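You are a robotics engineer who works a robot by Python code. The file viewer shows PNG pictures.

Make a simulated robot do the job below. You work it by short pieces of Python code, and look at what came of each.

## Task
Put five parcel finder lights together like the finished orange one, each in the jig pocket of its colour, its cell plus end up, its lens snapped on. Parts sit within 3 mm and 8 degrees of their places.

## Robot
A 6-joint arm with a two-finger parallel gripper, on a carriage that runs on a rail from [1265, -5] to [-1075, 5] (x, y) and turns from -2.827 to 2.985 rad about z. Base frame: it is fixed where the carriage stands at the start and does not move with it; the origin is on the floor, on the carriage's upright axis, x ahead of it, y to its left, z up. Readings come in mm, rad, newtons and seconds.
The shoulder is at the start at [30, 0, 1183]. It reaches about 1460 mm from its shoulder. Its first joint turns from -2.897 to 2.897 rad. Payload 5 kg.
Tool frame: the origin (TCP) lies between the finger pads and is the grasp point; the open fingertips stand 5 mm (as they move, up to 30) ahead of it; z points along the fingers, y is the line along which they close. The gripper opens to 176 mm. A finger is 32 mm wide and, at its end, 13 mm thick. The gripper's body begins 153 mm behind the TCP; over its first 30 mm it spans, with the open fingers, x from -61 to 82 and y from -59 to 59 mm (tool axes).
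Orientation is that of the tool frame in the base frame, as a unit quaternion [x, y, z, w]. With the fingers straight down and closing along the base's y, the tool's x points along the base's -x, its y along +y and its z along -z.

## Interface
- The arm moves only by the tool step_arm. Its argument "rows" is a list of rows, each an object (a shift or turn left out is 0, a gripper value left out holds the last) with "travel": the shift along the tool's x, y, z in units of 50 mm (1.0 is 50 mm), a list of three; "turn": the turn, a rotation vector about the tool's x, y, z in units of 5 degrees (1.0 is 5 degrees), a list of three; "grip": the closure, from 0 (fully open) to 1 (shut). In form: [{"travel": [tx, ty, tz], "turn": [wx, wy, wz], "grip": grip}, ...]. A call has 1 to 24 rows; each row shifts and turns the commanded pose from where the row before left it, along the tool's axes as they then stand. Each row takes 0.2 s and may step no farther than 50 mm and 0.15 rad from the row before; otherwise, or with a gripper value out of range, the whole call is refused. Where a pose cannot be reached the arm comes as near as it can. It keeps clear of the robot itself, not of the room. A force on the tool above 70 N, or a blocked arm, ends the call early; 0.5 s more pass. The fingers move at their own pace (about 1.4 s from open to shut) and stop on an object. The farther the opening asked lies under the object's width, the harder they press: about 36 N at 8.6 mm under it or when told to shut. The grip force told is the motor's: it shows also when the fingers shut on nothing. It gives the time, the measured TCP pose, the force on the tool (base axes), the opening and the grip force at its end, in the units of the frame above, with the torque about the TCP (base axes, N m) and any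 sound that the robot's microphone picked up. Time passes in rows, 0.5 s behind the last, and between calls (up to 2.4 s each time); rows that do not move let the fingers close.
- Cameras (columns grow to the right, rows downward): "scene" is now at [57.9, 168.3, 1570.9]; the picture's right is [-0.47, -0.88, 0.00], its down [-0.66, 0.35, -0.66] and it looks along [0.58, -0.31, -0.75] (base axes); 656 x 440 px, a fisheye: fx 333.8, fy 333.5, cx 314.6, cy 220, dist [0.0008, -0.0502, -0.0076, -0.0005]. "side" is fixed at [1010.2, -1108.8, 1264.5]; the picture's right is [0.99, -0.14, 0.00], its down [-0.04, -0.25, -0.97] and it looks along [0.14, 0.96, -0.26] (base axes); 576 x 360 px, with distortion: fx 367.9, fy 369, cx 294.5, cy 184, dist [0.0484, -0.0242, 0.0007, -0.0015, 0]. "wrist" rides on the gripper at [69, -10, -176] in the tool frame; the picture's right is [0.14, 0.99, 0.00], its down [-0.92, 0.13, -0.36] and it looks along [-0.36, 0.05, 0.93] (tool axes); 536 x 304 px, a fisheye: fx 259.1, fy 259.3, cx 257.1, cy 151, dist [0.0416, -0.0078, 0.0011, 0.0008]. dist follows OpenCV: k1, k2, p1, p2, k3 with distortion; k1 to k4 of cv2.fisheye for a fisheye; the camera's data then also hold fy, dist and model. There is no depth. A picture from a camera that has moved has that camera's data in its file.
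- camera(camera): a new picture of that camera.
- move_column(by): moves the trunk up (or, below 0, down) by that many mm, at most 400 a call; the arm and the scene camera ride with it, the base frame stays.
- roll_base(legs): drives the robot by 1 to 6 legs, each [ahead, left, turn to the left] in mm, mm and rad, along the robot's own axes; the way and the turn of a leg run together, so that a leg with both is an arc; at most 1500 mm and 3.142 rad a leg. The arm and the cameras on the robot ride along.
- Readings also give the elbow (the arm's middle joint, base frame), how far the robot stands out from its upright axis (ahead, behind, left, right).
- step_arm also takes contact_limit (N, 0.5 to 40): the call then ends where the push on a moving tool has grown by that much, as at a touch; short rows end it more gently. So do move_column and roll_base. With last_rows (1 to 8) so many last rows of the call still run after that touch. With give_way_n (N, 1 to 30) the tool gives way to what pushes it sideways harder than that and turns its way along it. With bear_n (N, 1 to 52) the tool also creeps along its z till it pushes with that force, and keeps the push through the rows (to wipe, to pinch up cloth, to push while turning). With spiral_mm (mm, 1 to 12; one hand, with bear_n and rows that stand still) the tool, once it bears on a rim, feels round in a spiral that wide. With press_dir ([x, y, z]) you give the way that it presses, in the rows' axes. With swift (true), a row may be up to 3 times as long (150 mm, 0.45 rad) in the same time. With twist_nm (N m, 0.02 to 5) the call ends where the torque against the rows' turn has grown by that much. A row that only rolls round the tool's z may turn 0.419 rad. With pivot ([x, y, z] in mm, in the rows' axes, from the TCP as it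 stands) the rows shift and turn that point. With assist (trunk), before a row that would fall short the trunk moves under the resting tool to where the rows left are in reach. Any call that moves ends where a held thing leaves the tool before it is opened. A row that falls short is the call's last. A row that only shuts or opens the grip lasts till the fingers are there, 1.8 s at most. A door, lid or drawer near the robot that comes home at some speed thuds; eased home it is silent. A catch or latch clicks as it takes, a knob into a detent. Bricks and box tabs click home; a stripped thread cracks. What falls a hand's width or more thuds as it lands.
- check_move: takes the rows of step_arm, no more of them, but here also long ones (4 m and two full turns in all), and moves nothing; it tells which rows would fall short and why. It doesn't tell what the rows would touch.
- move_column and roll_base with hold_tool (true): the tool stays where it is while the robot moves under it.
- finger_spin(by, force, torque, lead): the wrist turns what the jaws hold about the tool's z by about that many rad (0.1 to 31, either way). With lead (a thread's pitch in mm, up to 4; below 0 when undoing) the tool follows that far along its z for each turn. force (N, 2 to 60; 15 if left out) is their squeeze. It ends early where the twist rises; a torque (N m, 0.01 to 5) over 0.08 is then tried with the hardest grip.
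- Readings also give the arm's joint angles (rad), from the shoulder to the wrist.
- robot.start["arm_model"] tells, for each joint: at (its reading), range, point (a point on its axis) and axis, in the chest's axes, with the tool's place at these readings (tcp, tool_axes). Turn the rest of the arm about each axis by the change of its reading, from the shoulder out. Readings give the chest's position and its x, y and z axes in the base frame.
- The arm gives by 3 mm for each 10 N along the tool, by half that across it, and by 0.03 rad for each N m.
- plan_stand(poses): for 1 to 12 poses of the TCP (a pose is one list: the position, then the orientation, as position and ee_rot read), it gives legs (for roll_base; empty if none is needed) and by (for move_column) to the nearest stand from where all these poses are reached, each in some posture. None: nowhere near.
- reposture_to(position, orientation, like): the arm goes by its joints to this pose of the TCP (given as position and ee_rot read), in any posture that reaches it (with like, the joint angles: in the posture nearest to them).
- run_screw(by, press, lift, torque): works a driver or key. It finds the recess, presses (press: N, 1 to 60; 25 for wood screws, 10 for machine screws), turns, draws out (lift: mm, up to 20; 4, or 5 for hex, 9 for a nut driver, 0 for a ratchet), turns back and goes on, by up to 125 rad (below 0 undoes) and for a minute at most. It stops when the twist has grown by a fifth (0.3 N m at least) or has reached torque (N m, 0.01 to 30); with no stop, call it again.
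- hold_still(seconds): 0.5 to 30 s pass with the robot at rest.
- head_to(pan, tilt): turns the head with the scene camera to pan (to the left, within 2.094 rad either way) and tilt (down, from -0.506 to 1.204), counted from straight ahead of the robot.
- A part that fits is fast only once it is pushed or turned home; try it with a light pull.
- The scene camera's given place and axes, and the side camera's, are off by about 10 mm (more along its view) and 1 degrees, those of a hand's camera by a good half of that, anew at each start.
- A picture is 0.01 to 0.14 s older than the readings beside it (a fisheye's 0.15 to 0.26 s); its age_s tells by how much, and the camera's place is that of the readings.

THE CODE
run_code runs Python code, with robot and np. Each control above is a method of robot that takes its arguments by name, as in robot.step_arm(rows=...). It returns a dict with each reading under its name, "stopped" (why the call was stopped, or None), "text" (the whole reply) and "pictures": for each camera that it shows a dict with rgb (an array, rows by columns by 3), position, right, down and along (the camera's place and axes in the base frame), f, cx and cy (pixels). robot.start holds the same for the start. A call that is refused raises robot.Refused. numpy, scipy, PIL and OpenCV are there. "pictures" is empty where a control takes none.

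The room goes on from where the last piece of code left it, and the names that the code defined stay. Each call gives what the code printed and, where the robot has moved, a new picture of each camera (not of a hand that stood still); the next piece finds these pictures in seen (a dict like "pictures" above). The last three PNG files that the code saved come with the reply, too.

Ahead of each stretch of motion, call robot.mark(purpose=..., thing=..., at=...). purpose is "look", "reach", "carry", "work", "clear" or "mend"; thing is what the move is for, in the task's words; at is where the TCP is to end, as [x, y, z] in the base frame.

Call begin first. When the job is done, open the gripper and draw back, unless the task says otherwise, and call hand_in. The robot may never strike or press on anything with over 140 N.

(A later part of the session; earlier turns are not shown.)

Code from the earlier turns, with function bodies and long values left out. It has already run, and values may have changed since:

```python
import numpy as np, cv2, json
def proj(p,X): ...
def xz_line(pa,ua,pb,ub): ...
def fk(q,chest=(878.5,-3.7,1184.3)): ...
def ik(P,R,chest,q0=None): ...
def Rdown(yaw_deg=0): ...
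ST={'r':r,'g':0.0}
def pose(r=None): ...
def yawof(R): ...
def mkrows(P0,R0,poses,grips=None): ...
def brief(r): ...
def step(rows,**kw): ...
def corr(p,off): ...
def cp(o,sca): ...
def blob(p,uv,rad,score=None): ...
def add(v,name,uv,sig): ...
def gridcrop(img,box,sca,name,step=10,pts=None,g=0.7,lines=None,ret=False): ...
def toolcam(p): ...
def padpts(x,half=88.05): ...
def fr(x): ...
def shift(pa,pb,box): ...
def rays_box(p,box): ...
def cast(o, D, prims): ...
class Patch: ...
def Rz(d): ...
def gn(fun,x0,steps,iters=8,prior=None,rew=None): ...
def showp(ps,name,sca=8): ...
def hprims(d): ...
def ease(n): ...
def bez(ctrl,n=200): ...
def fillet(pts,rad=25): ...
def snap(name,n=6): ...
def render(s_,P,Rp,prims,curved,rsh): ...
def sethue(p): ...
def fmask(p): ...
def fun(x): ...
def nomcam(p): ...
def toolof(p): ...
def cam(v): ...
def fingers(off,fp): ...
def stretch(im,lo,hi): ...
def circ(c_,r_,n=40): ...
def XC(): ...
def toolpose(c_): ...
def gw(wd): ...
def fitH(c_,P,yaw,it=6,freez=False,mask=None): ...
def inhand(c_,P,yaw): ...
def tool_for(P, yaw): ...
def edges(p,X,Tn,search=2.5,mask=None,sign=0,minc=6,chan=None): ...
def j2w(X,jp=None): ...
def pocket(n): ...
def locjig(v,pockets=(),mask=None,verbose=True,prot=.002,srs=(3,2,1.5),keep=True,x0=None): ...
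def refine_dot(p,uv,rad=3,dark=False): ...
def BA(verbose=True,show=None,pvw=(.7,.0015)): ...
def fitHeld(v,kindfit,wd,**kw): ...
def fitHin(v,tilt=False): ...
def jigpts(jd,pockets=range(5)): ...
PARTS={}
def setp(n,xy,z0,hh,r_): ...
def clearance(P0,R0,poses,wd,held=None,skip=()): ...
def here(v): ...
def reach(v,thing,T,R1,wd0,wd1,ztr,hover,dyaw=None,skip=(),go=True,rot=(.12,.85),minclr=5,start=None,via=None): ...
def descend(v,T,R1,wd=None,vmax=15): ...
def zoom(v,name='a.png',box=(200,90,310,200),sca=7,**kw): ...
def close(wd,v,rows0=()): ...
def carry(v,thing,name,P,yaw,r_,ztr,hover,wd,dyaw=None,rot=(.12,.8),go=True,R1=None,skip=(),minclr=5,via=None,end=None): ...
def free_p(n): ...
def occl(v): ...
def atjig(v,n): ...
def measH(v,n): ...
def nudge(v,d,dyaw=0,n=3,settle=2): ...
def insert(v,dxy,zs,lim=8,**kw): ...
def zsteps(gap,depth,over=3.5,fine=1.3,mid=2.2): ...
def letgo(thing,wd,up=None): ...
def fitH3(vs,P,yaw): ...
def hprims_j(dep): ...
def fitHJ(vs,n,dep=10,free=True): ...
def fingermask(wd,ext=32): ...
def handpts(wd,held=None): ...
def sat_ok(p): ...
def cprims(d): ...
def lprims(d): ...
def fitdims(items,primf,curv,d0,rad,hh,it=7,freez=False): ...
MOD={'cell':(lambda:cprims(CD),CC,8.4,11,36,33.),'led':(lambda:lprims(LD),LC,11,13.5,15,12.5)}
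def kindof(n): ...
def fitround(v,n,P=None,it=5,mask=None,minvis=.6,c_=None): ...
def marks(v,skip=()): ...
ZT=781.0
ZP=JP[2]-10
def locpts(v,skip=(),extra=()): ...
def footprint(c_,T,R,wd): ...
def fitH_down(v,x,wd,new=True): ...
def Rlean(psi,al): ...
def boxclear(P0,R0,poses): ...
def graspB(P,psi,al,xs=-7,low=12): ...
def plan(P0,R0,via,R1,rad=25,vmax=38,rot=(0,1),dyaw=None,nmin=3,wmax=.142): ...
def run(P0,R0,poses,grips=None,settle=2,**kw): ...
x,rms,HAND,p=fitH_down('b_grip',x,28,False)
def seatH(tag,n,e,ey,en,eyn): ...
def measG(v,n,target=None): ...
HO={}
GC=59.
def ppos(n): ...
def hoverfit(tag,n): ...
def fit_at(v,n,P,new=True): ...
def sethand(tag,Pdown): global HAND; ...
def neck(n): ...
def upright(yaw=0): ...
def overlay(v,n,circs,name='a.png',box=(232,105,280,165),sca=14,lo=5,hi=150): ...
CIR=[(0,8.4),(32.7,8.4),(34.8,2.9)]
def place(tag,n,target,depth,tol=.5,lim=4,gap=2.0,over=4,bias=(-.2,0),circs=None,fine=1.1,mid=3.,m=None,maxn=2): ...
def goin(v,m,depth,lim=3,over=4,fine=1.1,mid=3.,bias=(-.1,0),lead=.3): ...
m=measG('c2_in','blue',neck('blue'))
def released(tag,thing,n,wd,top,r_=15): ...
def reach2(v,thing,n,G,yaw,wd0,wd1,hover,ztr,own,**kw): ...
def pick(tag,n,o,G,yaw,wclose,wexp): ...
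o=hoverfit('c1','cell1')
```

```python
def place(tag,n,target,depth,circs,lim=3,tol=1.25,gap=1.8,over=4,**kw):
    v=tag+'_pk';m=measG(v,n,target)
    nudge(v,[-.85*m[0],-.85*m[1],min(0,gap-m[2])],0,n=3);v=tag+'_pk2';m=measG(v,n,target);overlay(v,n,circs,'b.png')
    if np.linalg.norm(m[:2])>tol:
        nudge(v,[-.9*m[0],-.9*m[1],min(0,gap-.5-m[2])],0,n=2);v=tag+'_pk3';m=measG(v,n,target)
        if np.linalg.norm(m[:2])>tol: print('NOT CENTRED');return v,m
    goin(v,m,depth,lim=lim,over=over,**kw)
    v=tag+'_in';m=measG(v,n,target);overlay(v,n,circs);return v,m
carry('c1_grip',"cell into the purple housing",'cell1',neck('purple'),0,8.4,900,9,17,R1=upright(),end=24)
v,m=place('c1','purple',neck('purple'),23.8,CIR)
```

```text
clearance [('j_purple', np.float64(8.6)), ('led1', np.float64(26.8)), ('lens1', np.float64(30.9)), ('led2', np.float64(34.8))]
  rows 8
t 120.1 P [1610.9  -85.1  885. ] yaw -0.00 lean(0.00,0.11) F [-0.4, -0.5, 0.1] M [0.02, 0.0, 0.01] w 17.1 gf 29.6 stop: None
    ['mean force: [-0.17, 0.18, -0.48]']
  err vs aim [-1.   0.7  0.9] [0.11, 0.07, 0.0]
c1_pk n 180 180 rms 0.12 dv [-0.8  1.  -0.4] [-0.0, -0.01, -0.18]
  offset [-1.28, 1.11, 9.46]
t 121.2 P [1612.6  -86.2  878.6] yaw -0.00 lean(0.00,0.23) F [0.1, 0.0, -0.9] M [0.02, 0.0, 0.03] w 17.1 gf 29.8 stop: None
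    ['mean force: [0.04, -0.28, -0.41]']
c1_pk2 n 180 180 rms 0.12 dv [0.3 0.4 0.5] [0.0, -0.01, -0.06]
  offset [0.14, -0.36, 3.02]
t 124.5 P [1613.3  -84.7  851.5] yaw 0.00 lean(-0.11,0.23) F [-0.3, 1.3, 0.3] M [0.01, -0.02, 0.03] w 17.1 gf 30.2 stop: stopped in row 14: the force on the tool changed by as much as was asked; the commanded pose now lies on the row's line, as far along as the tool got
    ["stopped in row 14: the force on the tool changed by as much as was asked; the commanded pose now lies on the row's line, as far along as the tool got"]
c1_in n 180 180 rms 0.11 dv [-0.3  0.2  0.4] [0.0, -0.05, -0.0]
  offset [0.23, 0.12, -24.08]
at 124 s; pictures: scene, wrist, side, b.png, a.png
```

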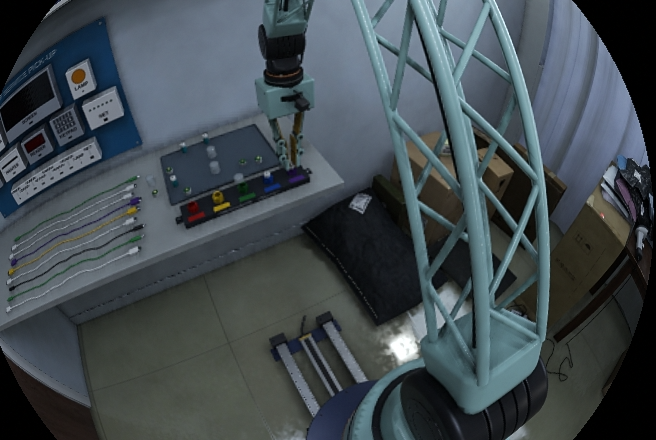

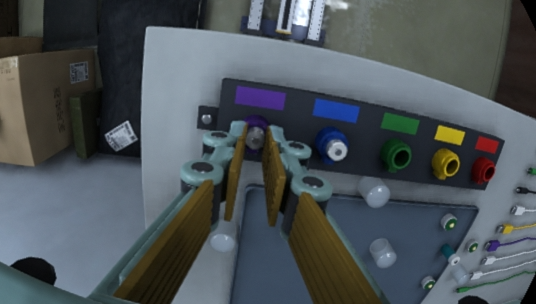

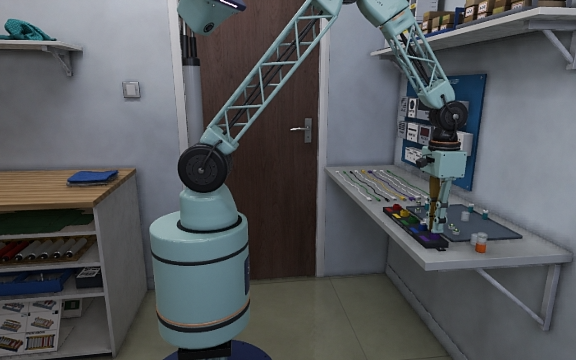

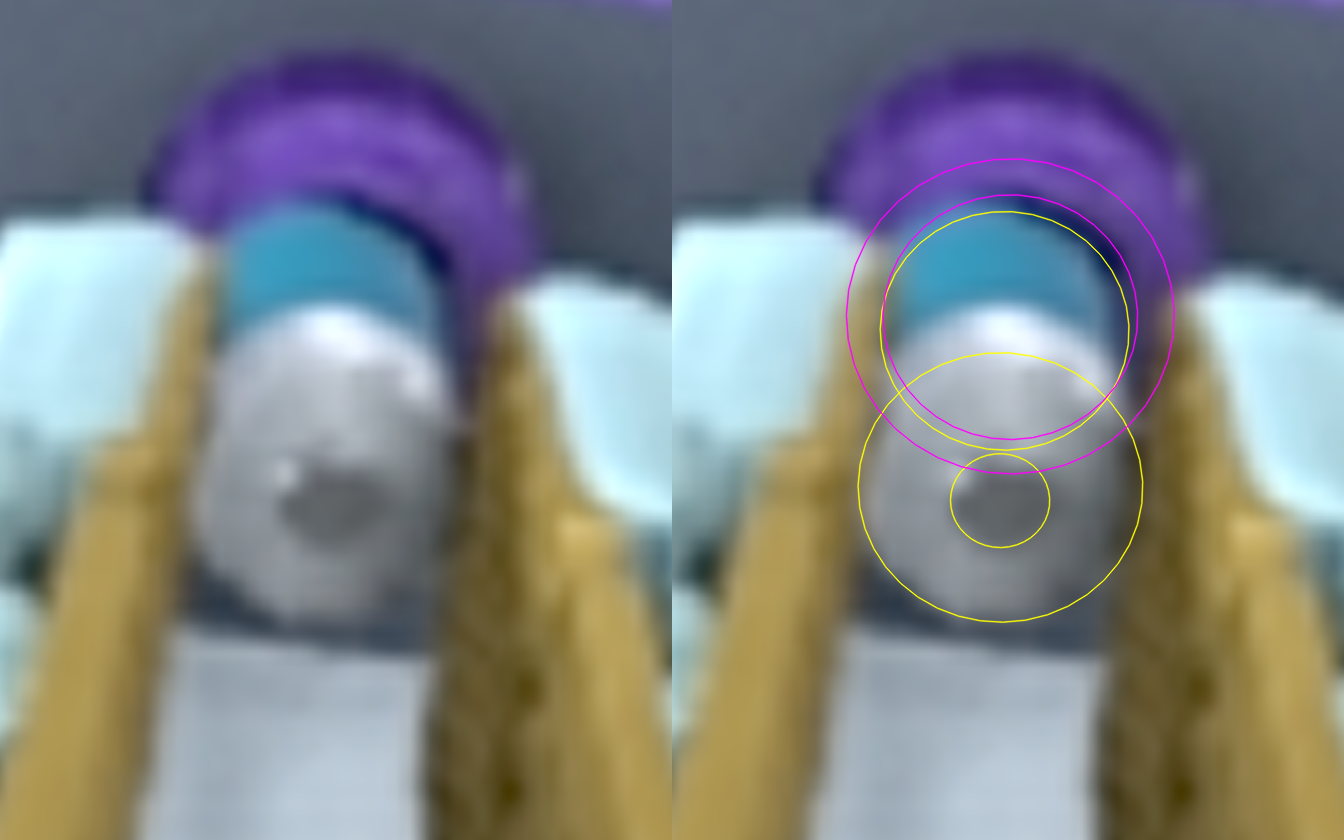

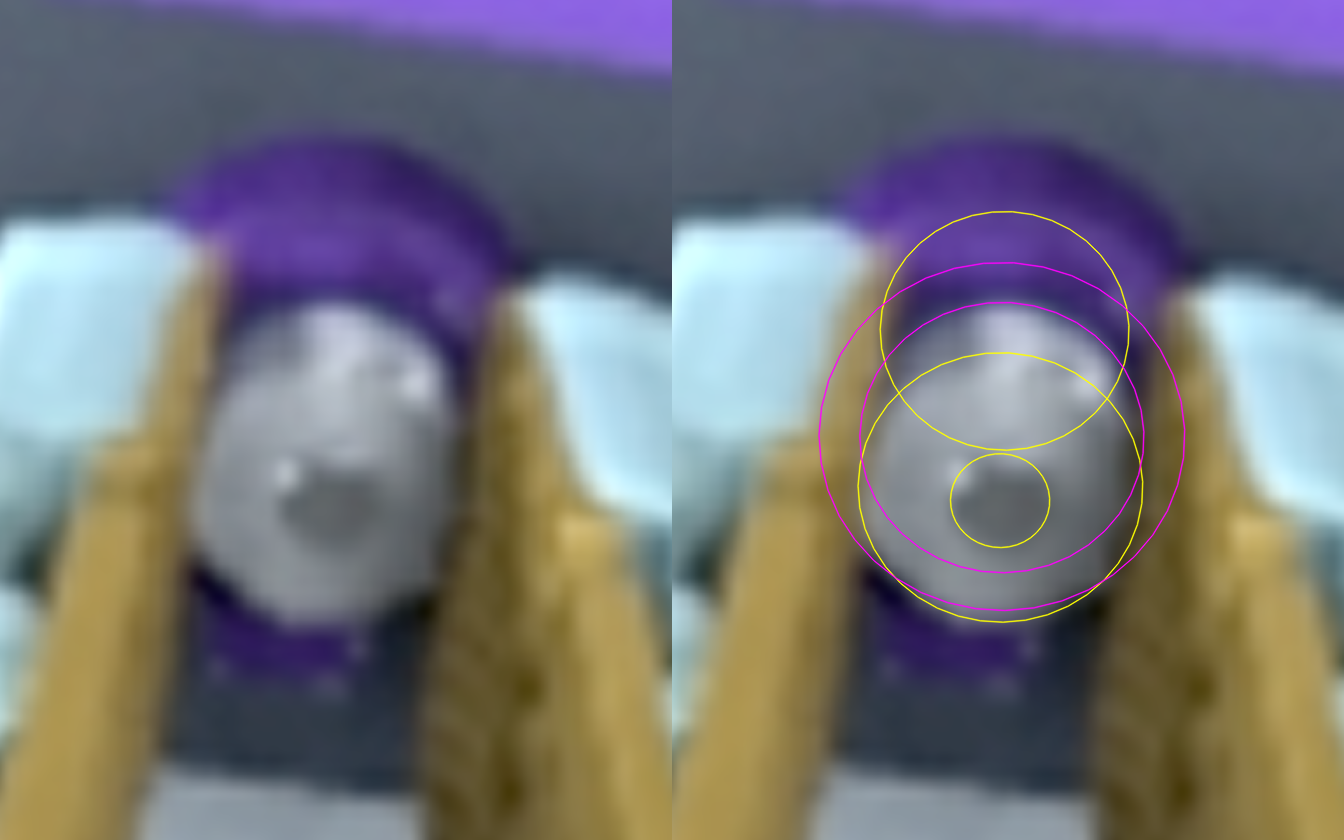

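```python
released('c1',"cell in the purple housing",'purple',31,ZP+40)
q,e_=ik(ppos('cell3')+[0,0,105],Rdown(0),(877.8,-5.1,1039.6));pts=fk(q,(877.8,-5.1,1039.6))[2];print(pts[3:6],np.interp(1760,pts[4:6,0],pts[4:6,2]))
reach('c1_rel',"cell for the green light",ppos('cell3')+[0,0,GC],Rdown(0),31,31,886,27,skip=('j_purple',))
o=hoverfit('c3','cell3')
if o[2]<9 and np.linalg.norm((o[0]-ppos('cell3'))[:2])<2.5: print(pick('c3','cell3',o,GC-.3,0,7.5,16.7))
```

```text
t 125.1 P [1613.3  -84.7  851.5] yaw 0.00 lean(-0.11,0.23) F [-0.5, 0.0, 0.0] M [-0.02, -0.02, 0.03] w 31.8 gf 0.0 stop: None
    ['mean force: [0.24, 0.28, 0.18]']
c1_rel n 180 180 rms 0.11 dv [-0.2  0.2  0.4] [0.0, -0.04, -0.01]
[[1466.8   50.  1369.1]
 [1621.9   65.3 1349. ]
 [1912.8   93.9 1219. ]] 1287.2644889539622
  clearance [('wall', np.float64(11.2)), ('cell3', np.float64(19.1)), ('j_blue', np.float64(26.1)), ('lens4', np.float64(40.0))]
  rows 11
t 128.1 P [1913.6   94.7  868.8] yaw 0.00 lean(-0.11,0.23) F [0.3, 0.2, -0.7] M [0.0, 0.03, 0.04] w 31.8 gf 0.0 stop: None
    ['mean force: [-0.16, 0.12, -0.6]']
  err vs aim [0.8 0.7 1.8] [0.23, 0.11, 0.0]
  loc c3_hover ['cell4', 'led4', 'led5'] res [0.2, 0.3, -0.1, -0.3, -0.1, 0.0] tool [1912.7   94.9  868.5]
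   cell3 [1912.6   93.4  781. ] moved [-0.1 -0.6] rms 6.3 tool [1912.7   94.9  868.5]
t 129.2 P [1911.2   91.3  840.4] yaw -0.00 lean(0.34,0.00) F [-0.4, 0.0, -0.5] M [0.04, 0.0, -0.02] w 31.8 gf 0.0 stop: None
  err vs aim [-1.4 -2.1  0.7] [-0.0, -0.34, 0.0]
  loc c3_down ['cell4', 'led4', 'led5'] res [0.1, 0.1, -0.1, -0.3, -0.0, 0.1] tool [1911.3   93.   840.6]
   c3_down [1912.8   93.8  781. ] rms 6.7 in tool [-1.14, 0.89, 59.6]
t 130.1 P [1911.2   91.3  840.5] yaw -0.00 lean(0.34,0.00) F [0.7, 0.4, -0.9] M [-0.04, 0.02, -0.01] w 17.0 gf 29.1 stop: None
    ['mean force: [0.28, 0.1, -0.07]']
  loc c3_grip ['cell4', 'led4', 'led5'] res [0.2, 0.1, -0.1, -0.2, -0.2, 0.1] tool [1911.3   92.3  840.1]
  HAND [-1.16, 0.0, 59.08]
True
at 130 s; pictures: scene, wrist, side, a.png
```

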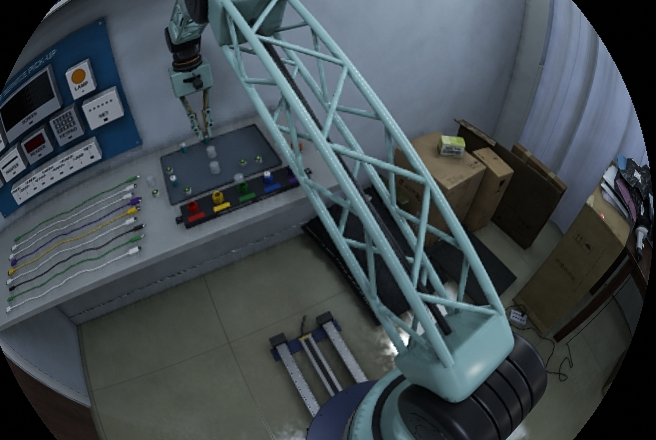

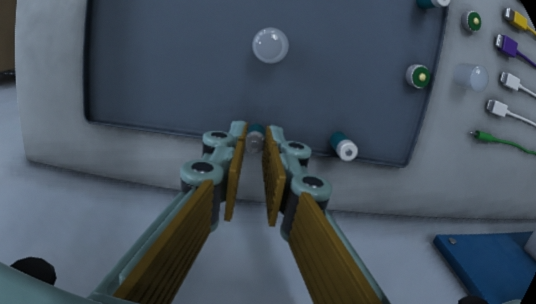

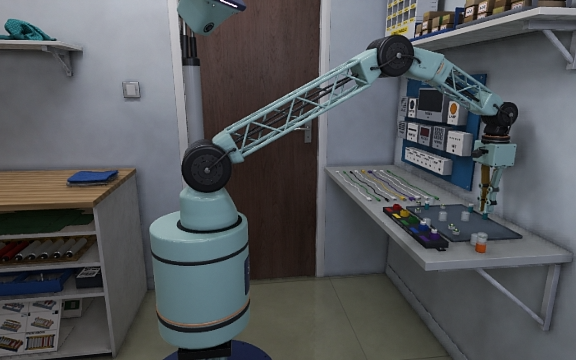

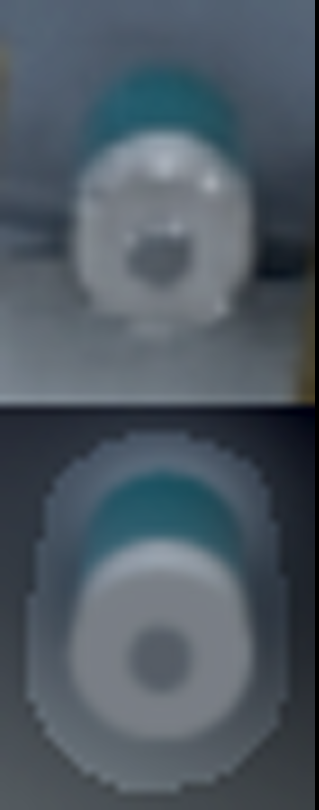

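```python
HO['green']=np.array([0,.1,0])
carry('c3_grip',"cell into the green housing",'cell3',neck('green'),0,8.4,899,9,17,R1=upright(),end=24)
v,m=place('c3','green',neck('green'),23.8,CIR)
```

```text
clearance [('j_green', np.float64(8.0)), ('wall', np.float64(13.7)), ('lens4', np.float64(26.9)), ('lens3', np.float64(27.7))]
  rows 11
t 133.0 P [1609.1   57.5  881.2] yaw -0.00 lean(0.34,0.00) F [0.1, -0.9, 0.1] M [0.0, 0.01, 0.03] w 17.0 gf 28.8 stop: None
    ['mean force: [-0.02, -0.04, -0.25]']
  err vs aim [ 0.1 -0.6 -1.9] [-0.0, 0.03, -0.0]
c3_pk n 180 180 rms 0.11 dv [ 0.5 -0.1  0. ] [0.0, 0.01, -0.03]
  offset [-0.09, -0.06, 7.52]
t 134.1 P [1609.8   57.4  877.8] yaw -0.00 lean(0.34,0.00) F [0.2, 0.6, -0.1] M [-0.03, -0.02, 0.0] w 17.0 gf 28.8 stop: None
    ['mean force: [-0.14, -0.43, -0.15]']
c3_pk2 n 180 180 rms 0.11 dv [-0.2 -0.3  0. ] [0.01, -0.04, -0.03]
  offset [0.76, -0.38, 2.68]
t 135.8 P [1610.4   59.5  872.8] yaw -0.00 lean(0.34,0.00) F [0.3, 0.7, 1.2] M [-0.04, 0.01, 0.02] w 17.0 gf 29.7 stop: stopped in row 6: the force on the tool changed by as much as was asked; the commanded pose now lies on the row's line, as far along as the tool got
    ["stopped in row 6: the force on the tool changed by as much as was asked; the commanded pose now lies on the row's line, as far along as the tool got"]
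c3_in n 180 180 rms 0.10 dv [-0.1 -0.6  0.3] [0.0, 0.01, -0.05]
  offset [0.57, 1.13, 0.21]
at 136 s; pictures: scene, wrist, side, b.png, a.png
```

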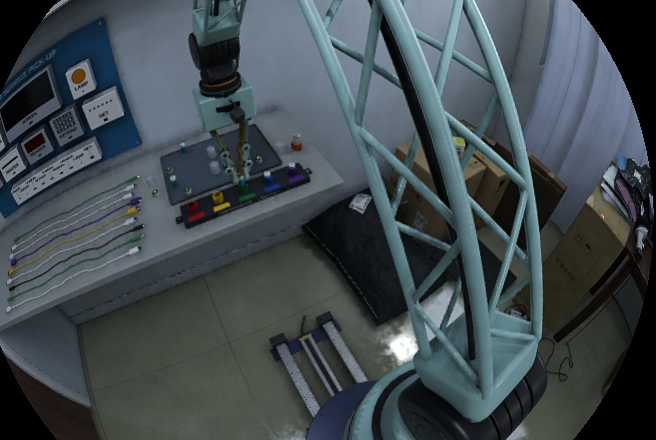

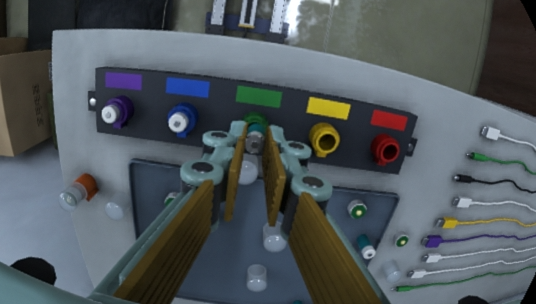

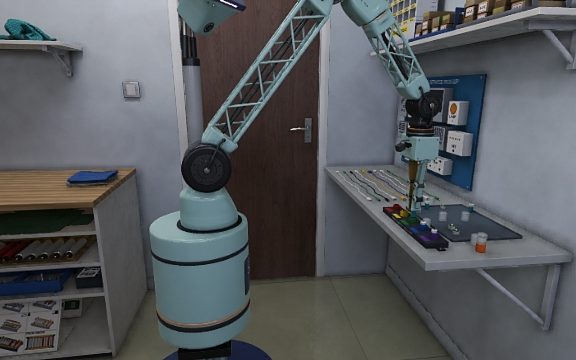

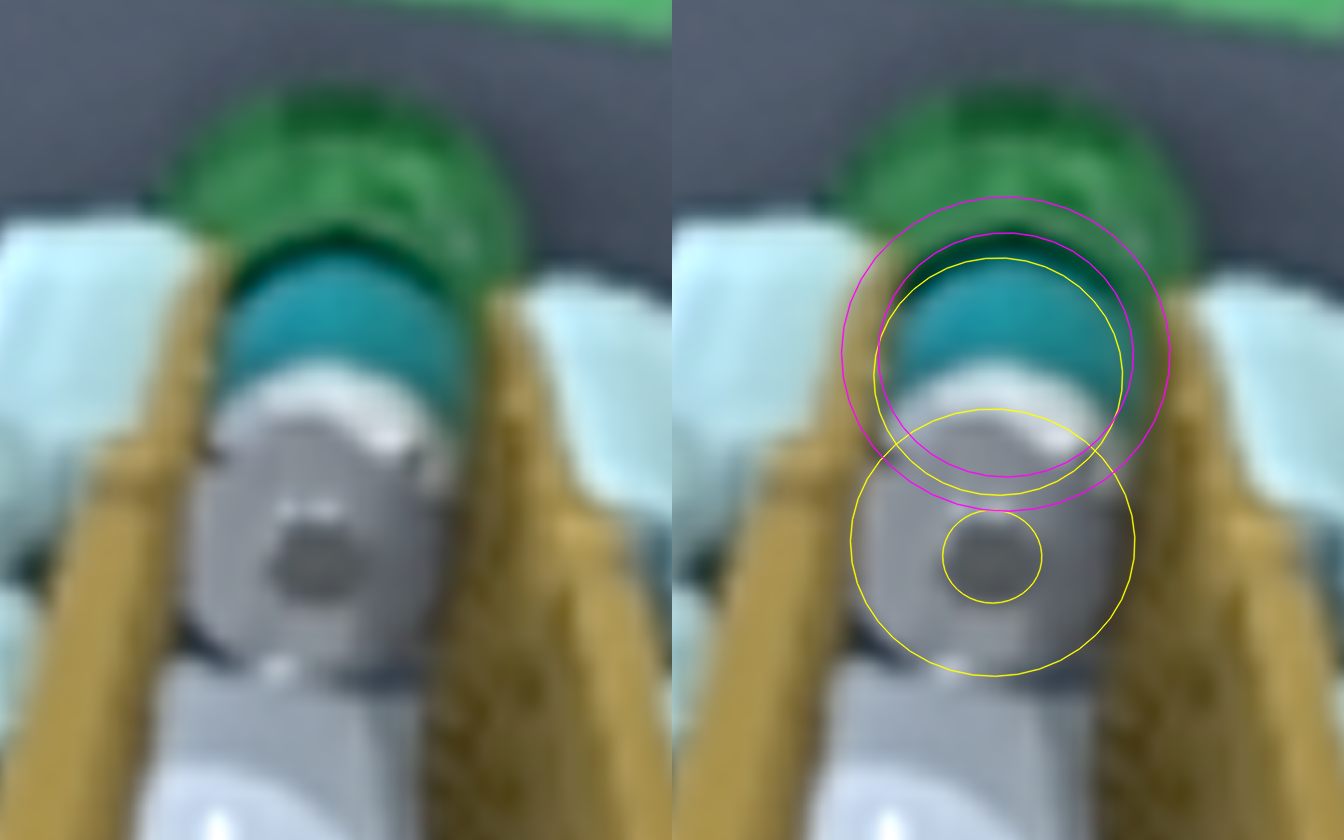

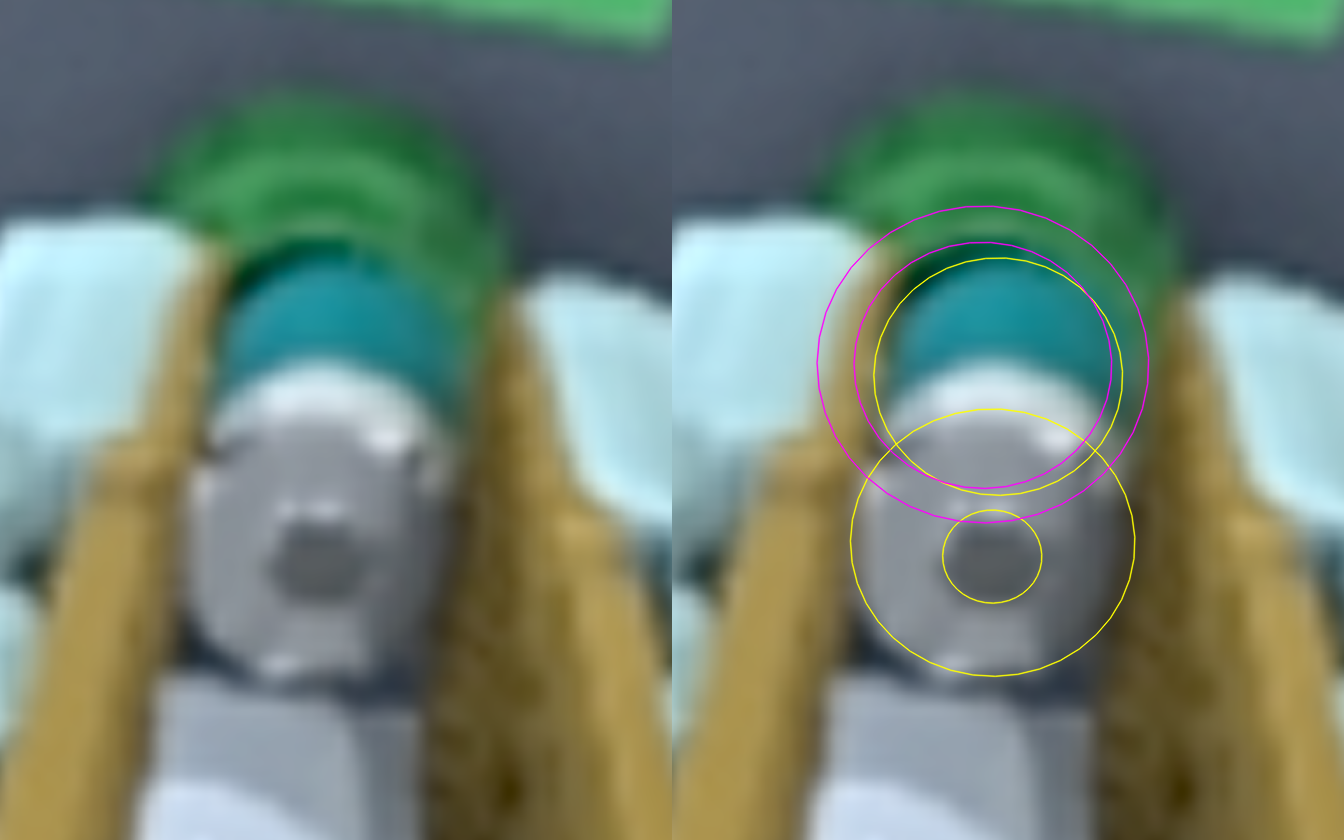

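```python
def slidein(v,m,depth,lim=3,over=4,fine=1.1,mid=3.):
    P0,R0=here(v);d=np.r_[-m[0],-m[1],0];left=depth+min(m[2],0)
    poses=[(P0+d*.6+[0,0,.3],R0),(P0+d,R0)]+[(P0+d-[0,0,z],R0) for z in [.7]+[.7+z for z in zsteps(0,left-.7,over=over,fine=fine,mid=mid)]]
    return step(mkrows(P0,R0,poses[:24]),contact_limit=lim)
slidein(v,m,23.8)
v='c3_in2';m=measG(v,'green',neck('green'));overlay(v,'green',CIR)
```

```text
t 139.4 P [1608.9   58.1  848.7] yaw 0.11 lean(0.34,-0.11) F [0.0, 0.6, -0.3] M [-0.02, -0.03, 0.02] w 17.0 gf 29.3 stop: stopped in row 15: the force on the tool changed by as much as was asked; the commanded pose now lies on the row's line, as far along as the tool got
    ["stopped in row 15: the force on the tool changed by as much as was asked; the commanded pose now lies on the row's line, as far along as the tool got"]
c3_in2 n 180 180 rms 0.12 dv [-0.2  0.6  0.6] [0.0, -0.01, -0.03]
  offset [-0.49, -0.16, -24.36]
at 139 s; pictures: scene, wrist, side, a.png
```

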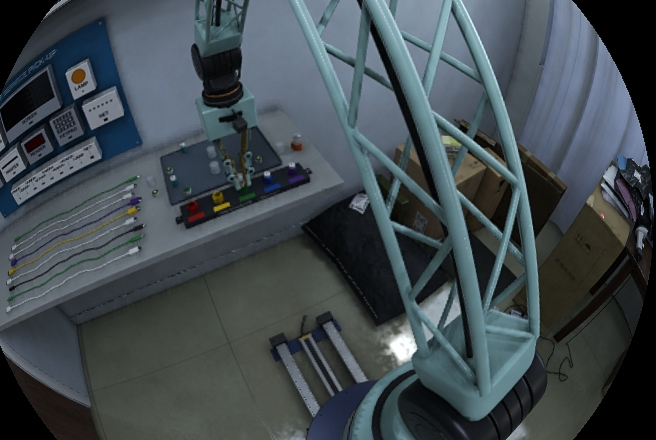

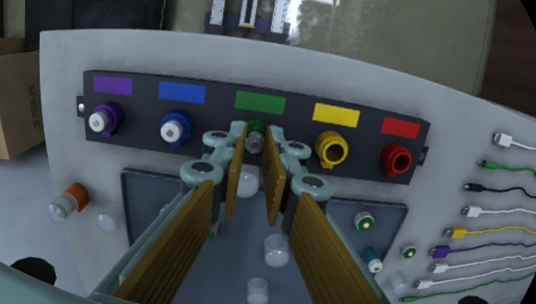

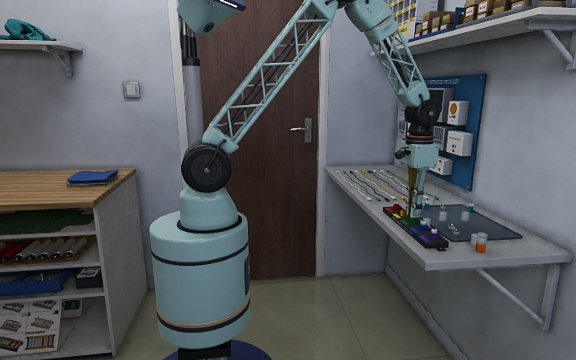

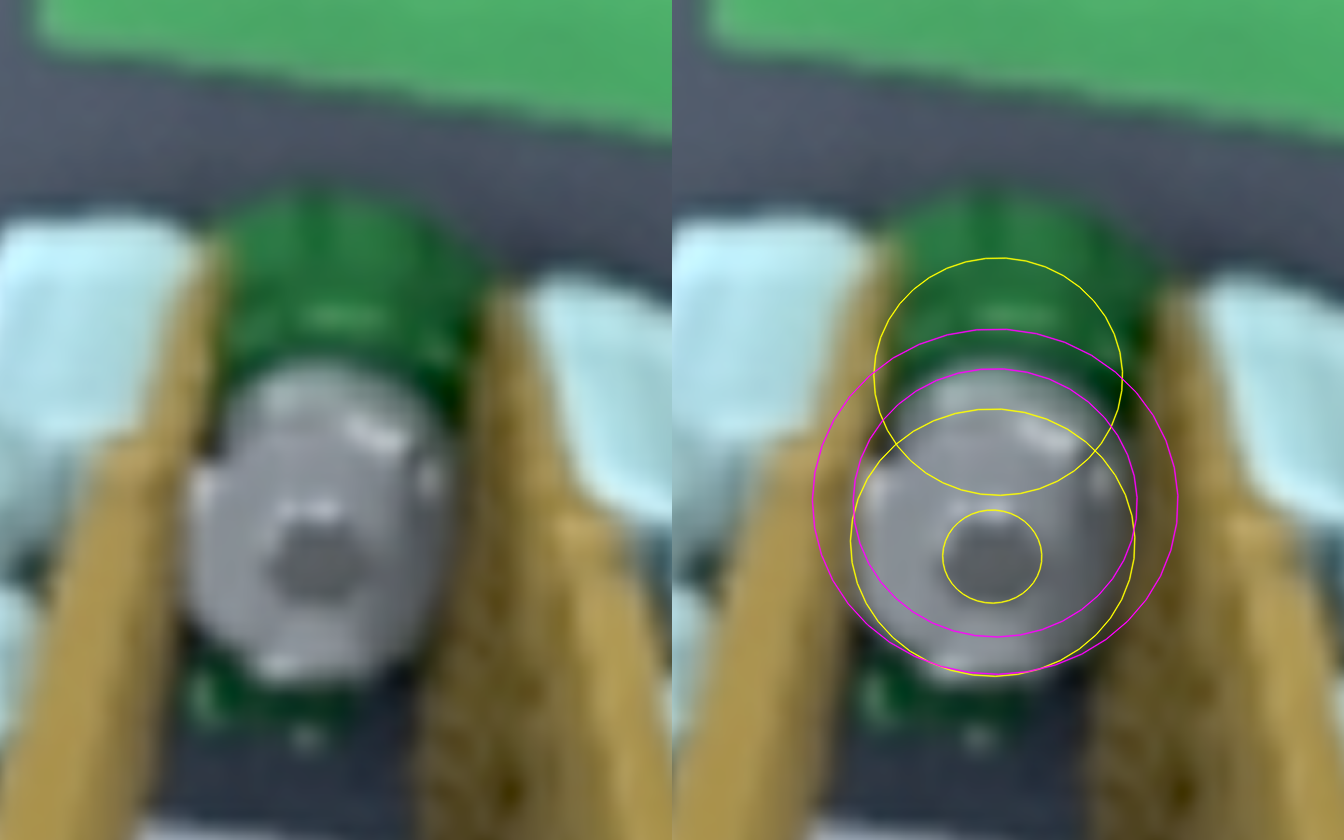

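```python
released('c3',"cell in the green housing",'green',31,ZP+40)
reach('c3_rel',"cell for the yellow light",ppos('cell4')+[0,0,GC],Rdown(0),31,31,886,27,skip=('j_green',))
o=hoverfit('c4','cell4')
if o[2]<9 and np.linalg.norm((o[0]-ppos('cell4'))[:2])<2.5: print(pick('c4','cell4',o,GC-.3,0,7.5,16.7))
```

```text
t 139.9 P [1608.9   58.1  848.7] yaw 0.11 lean(0.34,-0.11) F [-0.4, 1.3, -0.1] M [0.02, 0.01, 0.0] w 31.5 gf 0.3 stop: None
    ['mean force: [-0.01, 0.08, 0.11]']
c3_rel n 180 180 rms 0.11 dv [-0.2  0.6  0.6] [-0.0, -0.01, -0.03]
  clearance [('wall', np.float64(15.9)), ('cell4', np.float64(19.1)), ('lens2', np.float64(23.7)), ('j_blue', np.float64(25.0))]
  rows 11
t 142.8 P [1909.4  172.5  867.2] yaw -0.00 lean(0.11,0.00) F [0.0, 0.8, -0.8] M [-0.01, -0.02, 0.01] w 31.5 gf 0.1 stop: None
    ['mean force: [0.11, 0.11, -0.75]']
  err vs aim [ 1.3 -1.3  0.2] [-0.0, -0.11, -0.0]
  loc c4_hover ['led4'] res [-0.0, -0.1] tool [1907.8  172.4  866.7]
   cell4 [1907.4  173.4  781. ] moved [-0.7 -0.4] rms 6.7 tool [1907.8  172.4  866.7]
t 143.8 P [1907.1  173.9  836.4] yaw -0.00 lean(0.11,0.00) F [0.3, 0.4, 0.2] M [0.0, 0.0, 0.03] w 31.5 gf 0.1 stop: None
  err vs aim [-0.3  0.5 -3.3] [-0.0, -0.11, 0.0]
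  loc c4_down ['led4'] res [0.0, -0.1] tool [1906.3  173.6  836.7]
   c4_down [1906.8  174.   781. ] rms 7.4 in tool [-0.43, 0.47, 55.74]
CHECK
False
at 144 s; pictures: scene, wrist, side, a.png
```

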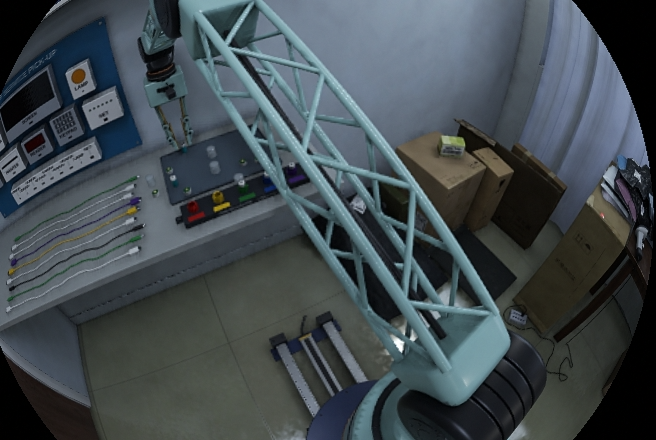

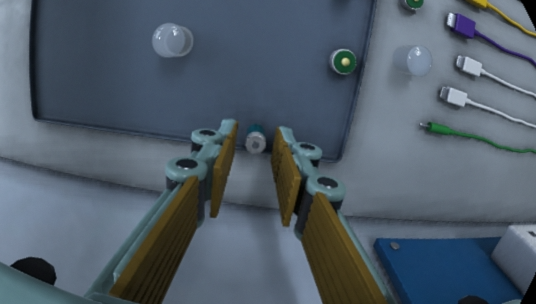

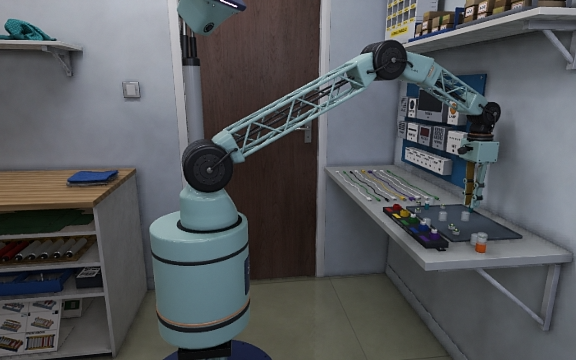

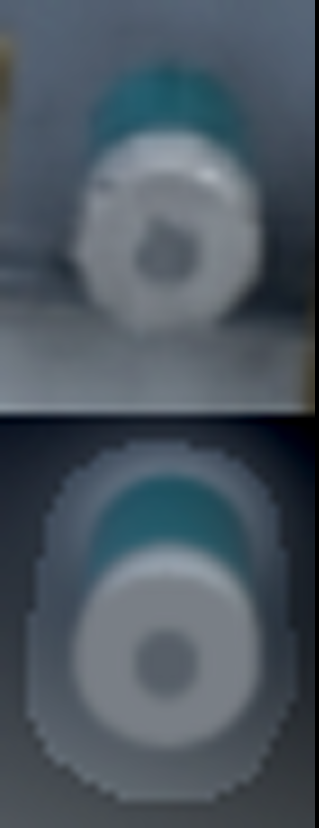

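```python
def stripfit(v,n,z,half=4.5):
    # in-hand x of a round part from the middle strip between the pads
    pf,cv_,r0,rad,hh,href=MOD[kindof(n)];c_=cam(v);Pt,Rt=here(v);X_=XC()
    m=np.zeros((304,536),np.uint8);cv2.fillConvexPoly(m,cv2.convexHull(np.round(proj(X_,[[sx*22,sy*half,zz] for sx in(-1,1) for sy in(-1,1) for zz in(z-hh,z)])).astype(np.int32)),1)
    p=Patch(c_,Pt+Rt@[0,0,z],rad+2,hh,m==0);pr=pf();Rp=Rt@HAND[1]
    x,sg,rms=gn(lambda y:p.render(Pt+Rt@[y[0],0,z],Rp,pr,cv_,r0),[HAND[0][0]],[.3],6,rew=p.reweight);print('  strip x %.2f rms %.1f (HAND %.2f)'%(x[0],rms,HAND[0][0]));return x[0]
P0,R0=here('c4_down');Pd=np.array([1906.8,174,ZT])
close(7.5,'c4_grip',mkrows(P0,R0,[(P0+[.2,.3,1.8],R0),(P0+[.3,.4,2.8],R0)],[gw(27),gw(24)]))
locpts('c4_grip',skip=('cell4',));sethand('c4',Pd);xs=stripfit('c4_grip','cell4',HAND[0][2]);zoom('c4_grip',g=.6)
```

```text
t 145.1 P [1906.9  174.   840.5] yaw -0.11 lean(-0.23,0.11) F [-0.7, 0.5, 0.9] M [-0.04, 0.01, 0.0] w 16.9 gf 29.7 stop: None
    ['mean force: [-0.18, -0.11, 0.23]']
  loc c4_grip ['led4'] res [-0.0, -0.0] tool [1906.4  173.8  840.1]
  HAND [-0.79, 0.0, 59.14]
  strip x -1.26 rms 3.5 (HAND -0.79)
at 145 s; pictures: scene, wrist, side, a.png
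```

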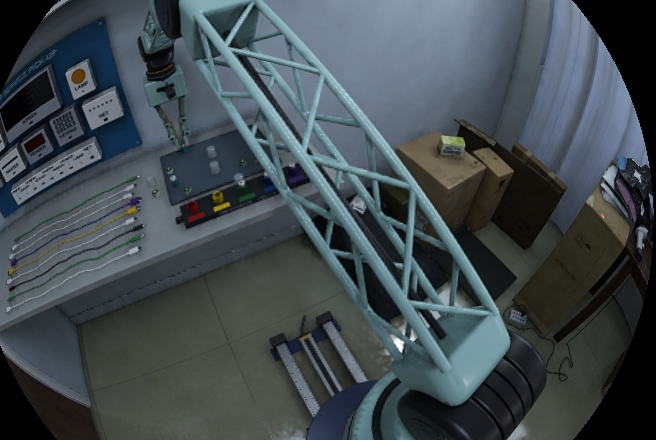

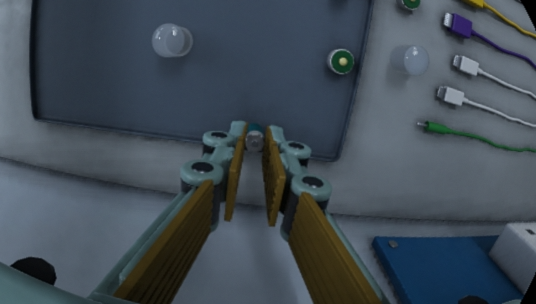

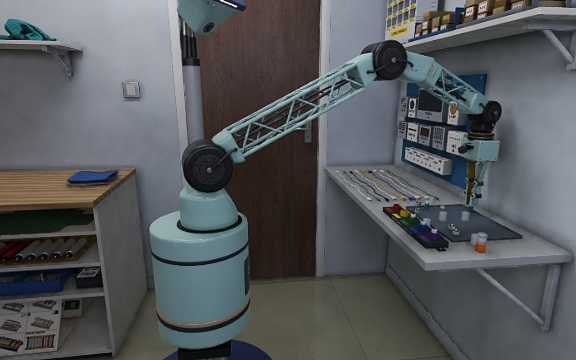

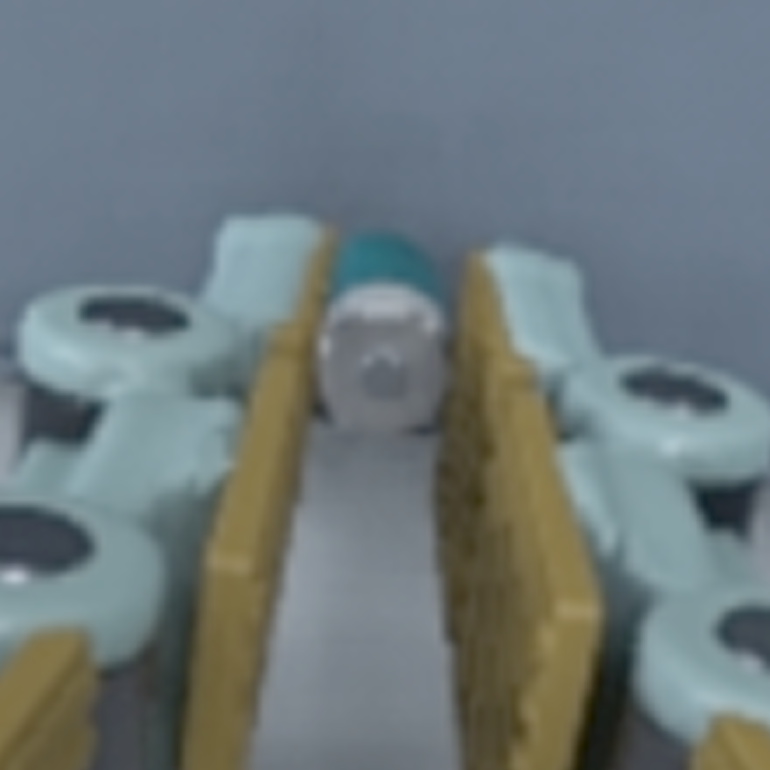

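```python
HAND=(np.array([-1.1,0,59.14]),HAND[1])
def place2(tag,n,target,depth,circs,lim=3,**kw):
    v,m=place(tag,n,target,depth,circs,lim=lim,**kw)
    if v.endswith('_in') and m[2]>-1.5 and .45<np.linalg.norm(m[:2])<2:
        slidein(v,m,depth,lim=lim);v=tag+'_in2';m=measG(v,n,target);overlay(v,n,circs)
    return v,m
HO['yellow']=np.array([-.05,.35,0]);HO['red']=np.array([-.2,.4,0])
carry('c4_grip',"cell into the yellow housing",'cell4',neck('yellow'),0,8.4,899,9,17,R1=upright(),end=24)
v,m=place2('c4','yellow',neck('yellow'),24,CIR,bias=(-.25,0))
```

```text
clearance [('j_yellow', np.float64(8.0)), ('wall', np.float64(15.8)), ('lens3', np.float64(35.7)), ('j_green', np.float64(43.6))]
  rows 11
t 147.9 P [1611.3  130.8  885.2] yaw -0.11 lean(-0.23,0.00) F [-0.4, -0.1, -0.3] M [-0.01, 0.0, 0.01] w 16.9 gf 29.6 stop: None
    ['mean force: [0.23, 0.3, -0.65]']
  err vs aim [1.2 0.5 2. ] [-0.0, -0.17, -0.11]
c4_pk n 180 180 rms 0.10 dv [ 0.4  0.5 -0.5] [0.0, -0.04, 0.05]
  offset [1.32, -0.07, 10.69]
t 149.0 P [1609.9  130.4  875.3] yaw -0.11 lean(-0.23,0.00) F [-0.6, 0.3, 0.1] M [0.0, 0.03, 0.0] w 16.9 gf 29.5 stop: None
    ['mean force: [-0.16, 0.36, 0.17]']
c4_pk2 n 180 180 rms 0.11 dv [-1.7 -0.1  1.1] [-0.0, -0.01, 0.04]
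  offset [-0.0, -0.86, 1.72]
t 152.1 P [1611.6  131.8  851.5] yaw -0.11 lean(-0.23,0.00) F [-0.1, -0.4, 0.1] M [-0.01, -0.02, -0.01] w 16.9 gf 29.6 stop: stopped in row 13: the force on the tool changed by as much as was asked; the commanded pose now lies on the row's line, as far along as the tool got
    ["stopped in row 13: the force on the tool changed by as much as was asked; the commanded pose now lies on the row's line, as far along as the tool got"]
c4_in n 180 180 rms 0.11 dv [0.8 0.4 0.3] [-0.0, -0.01, 0.01]
  offset [0.8, 1.04, -22.95]
at 152 s; pictures: scene, wrist, side, b.png, a.png
```

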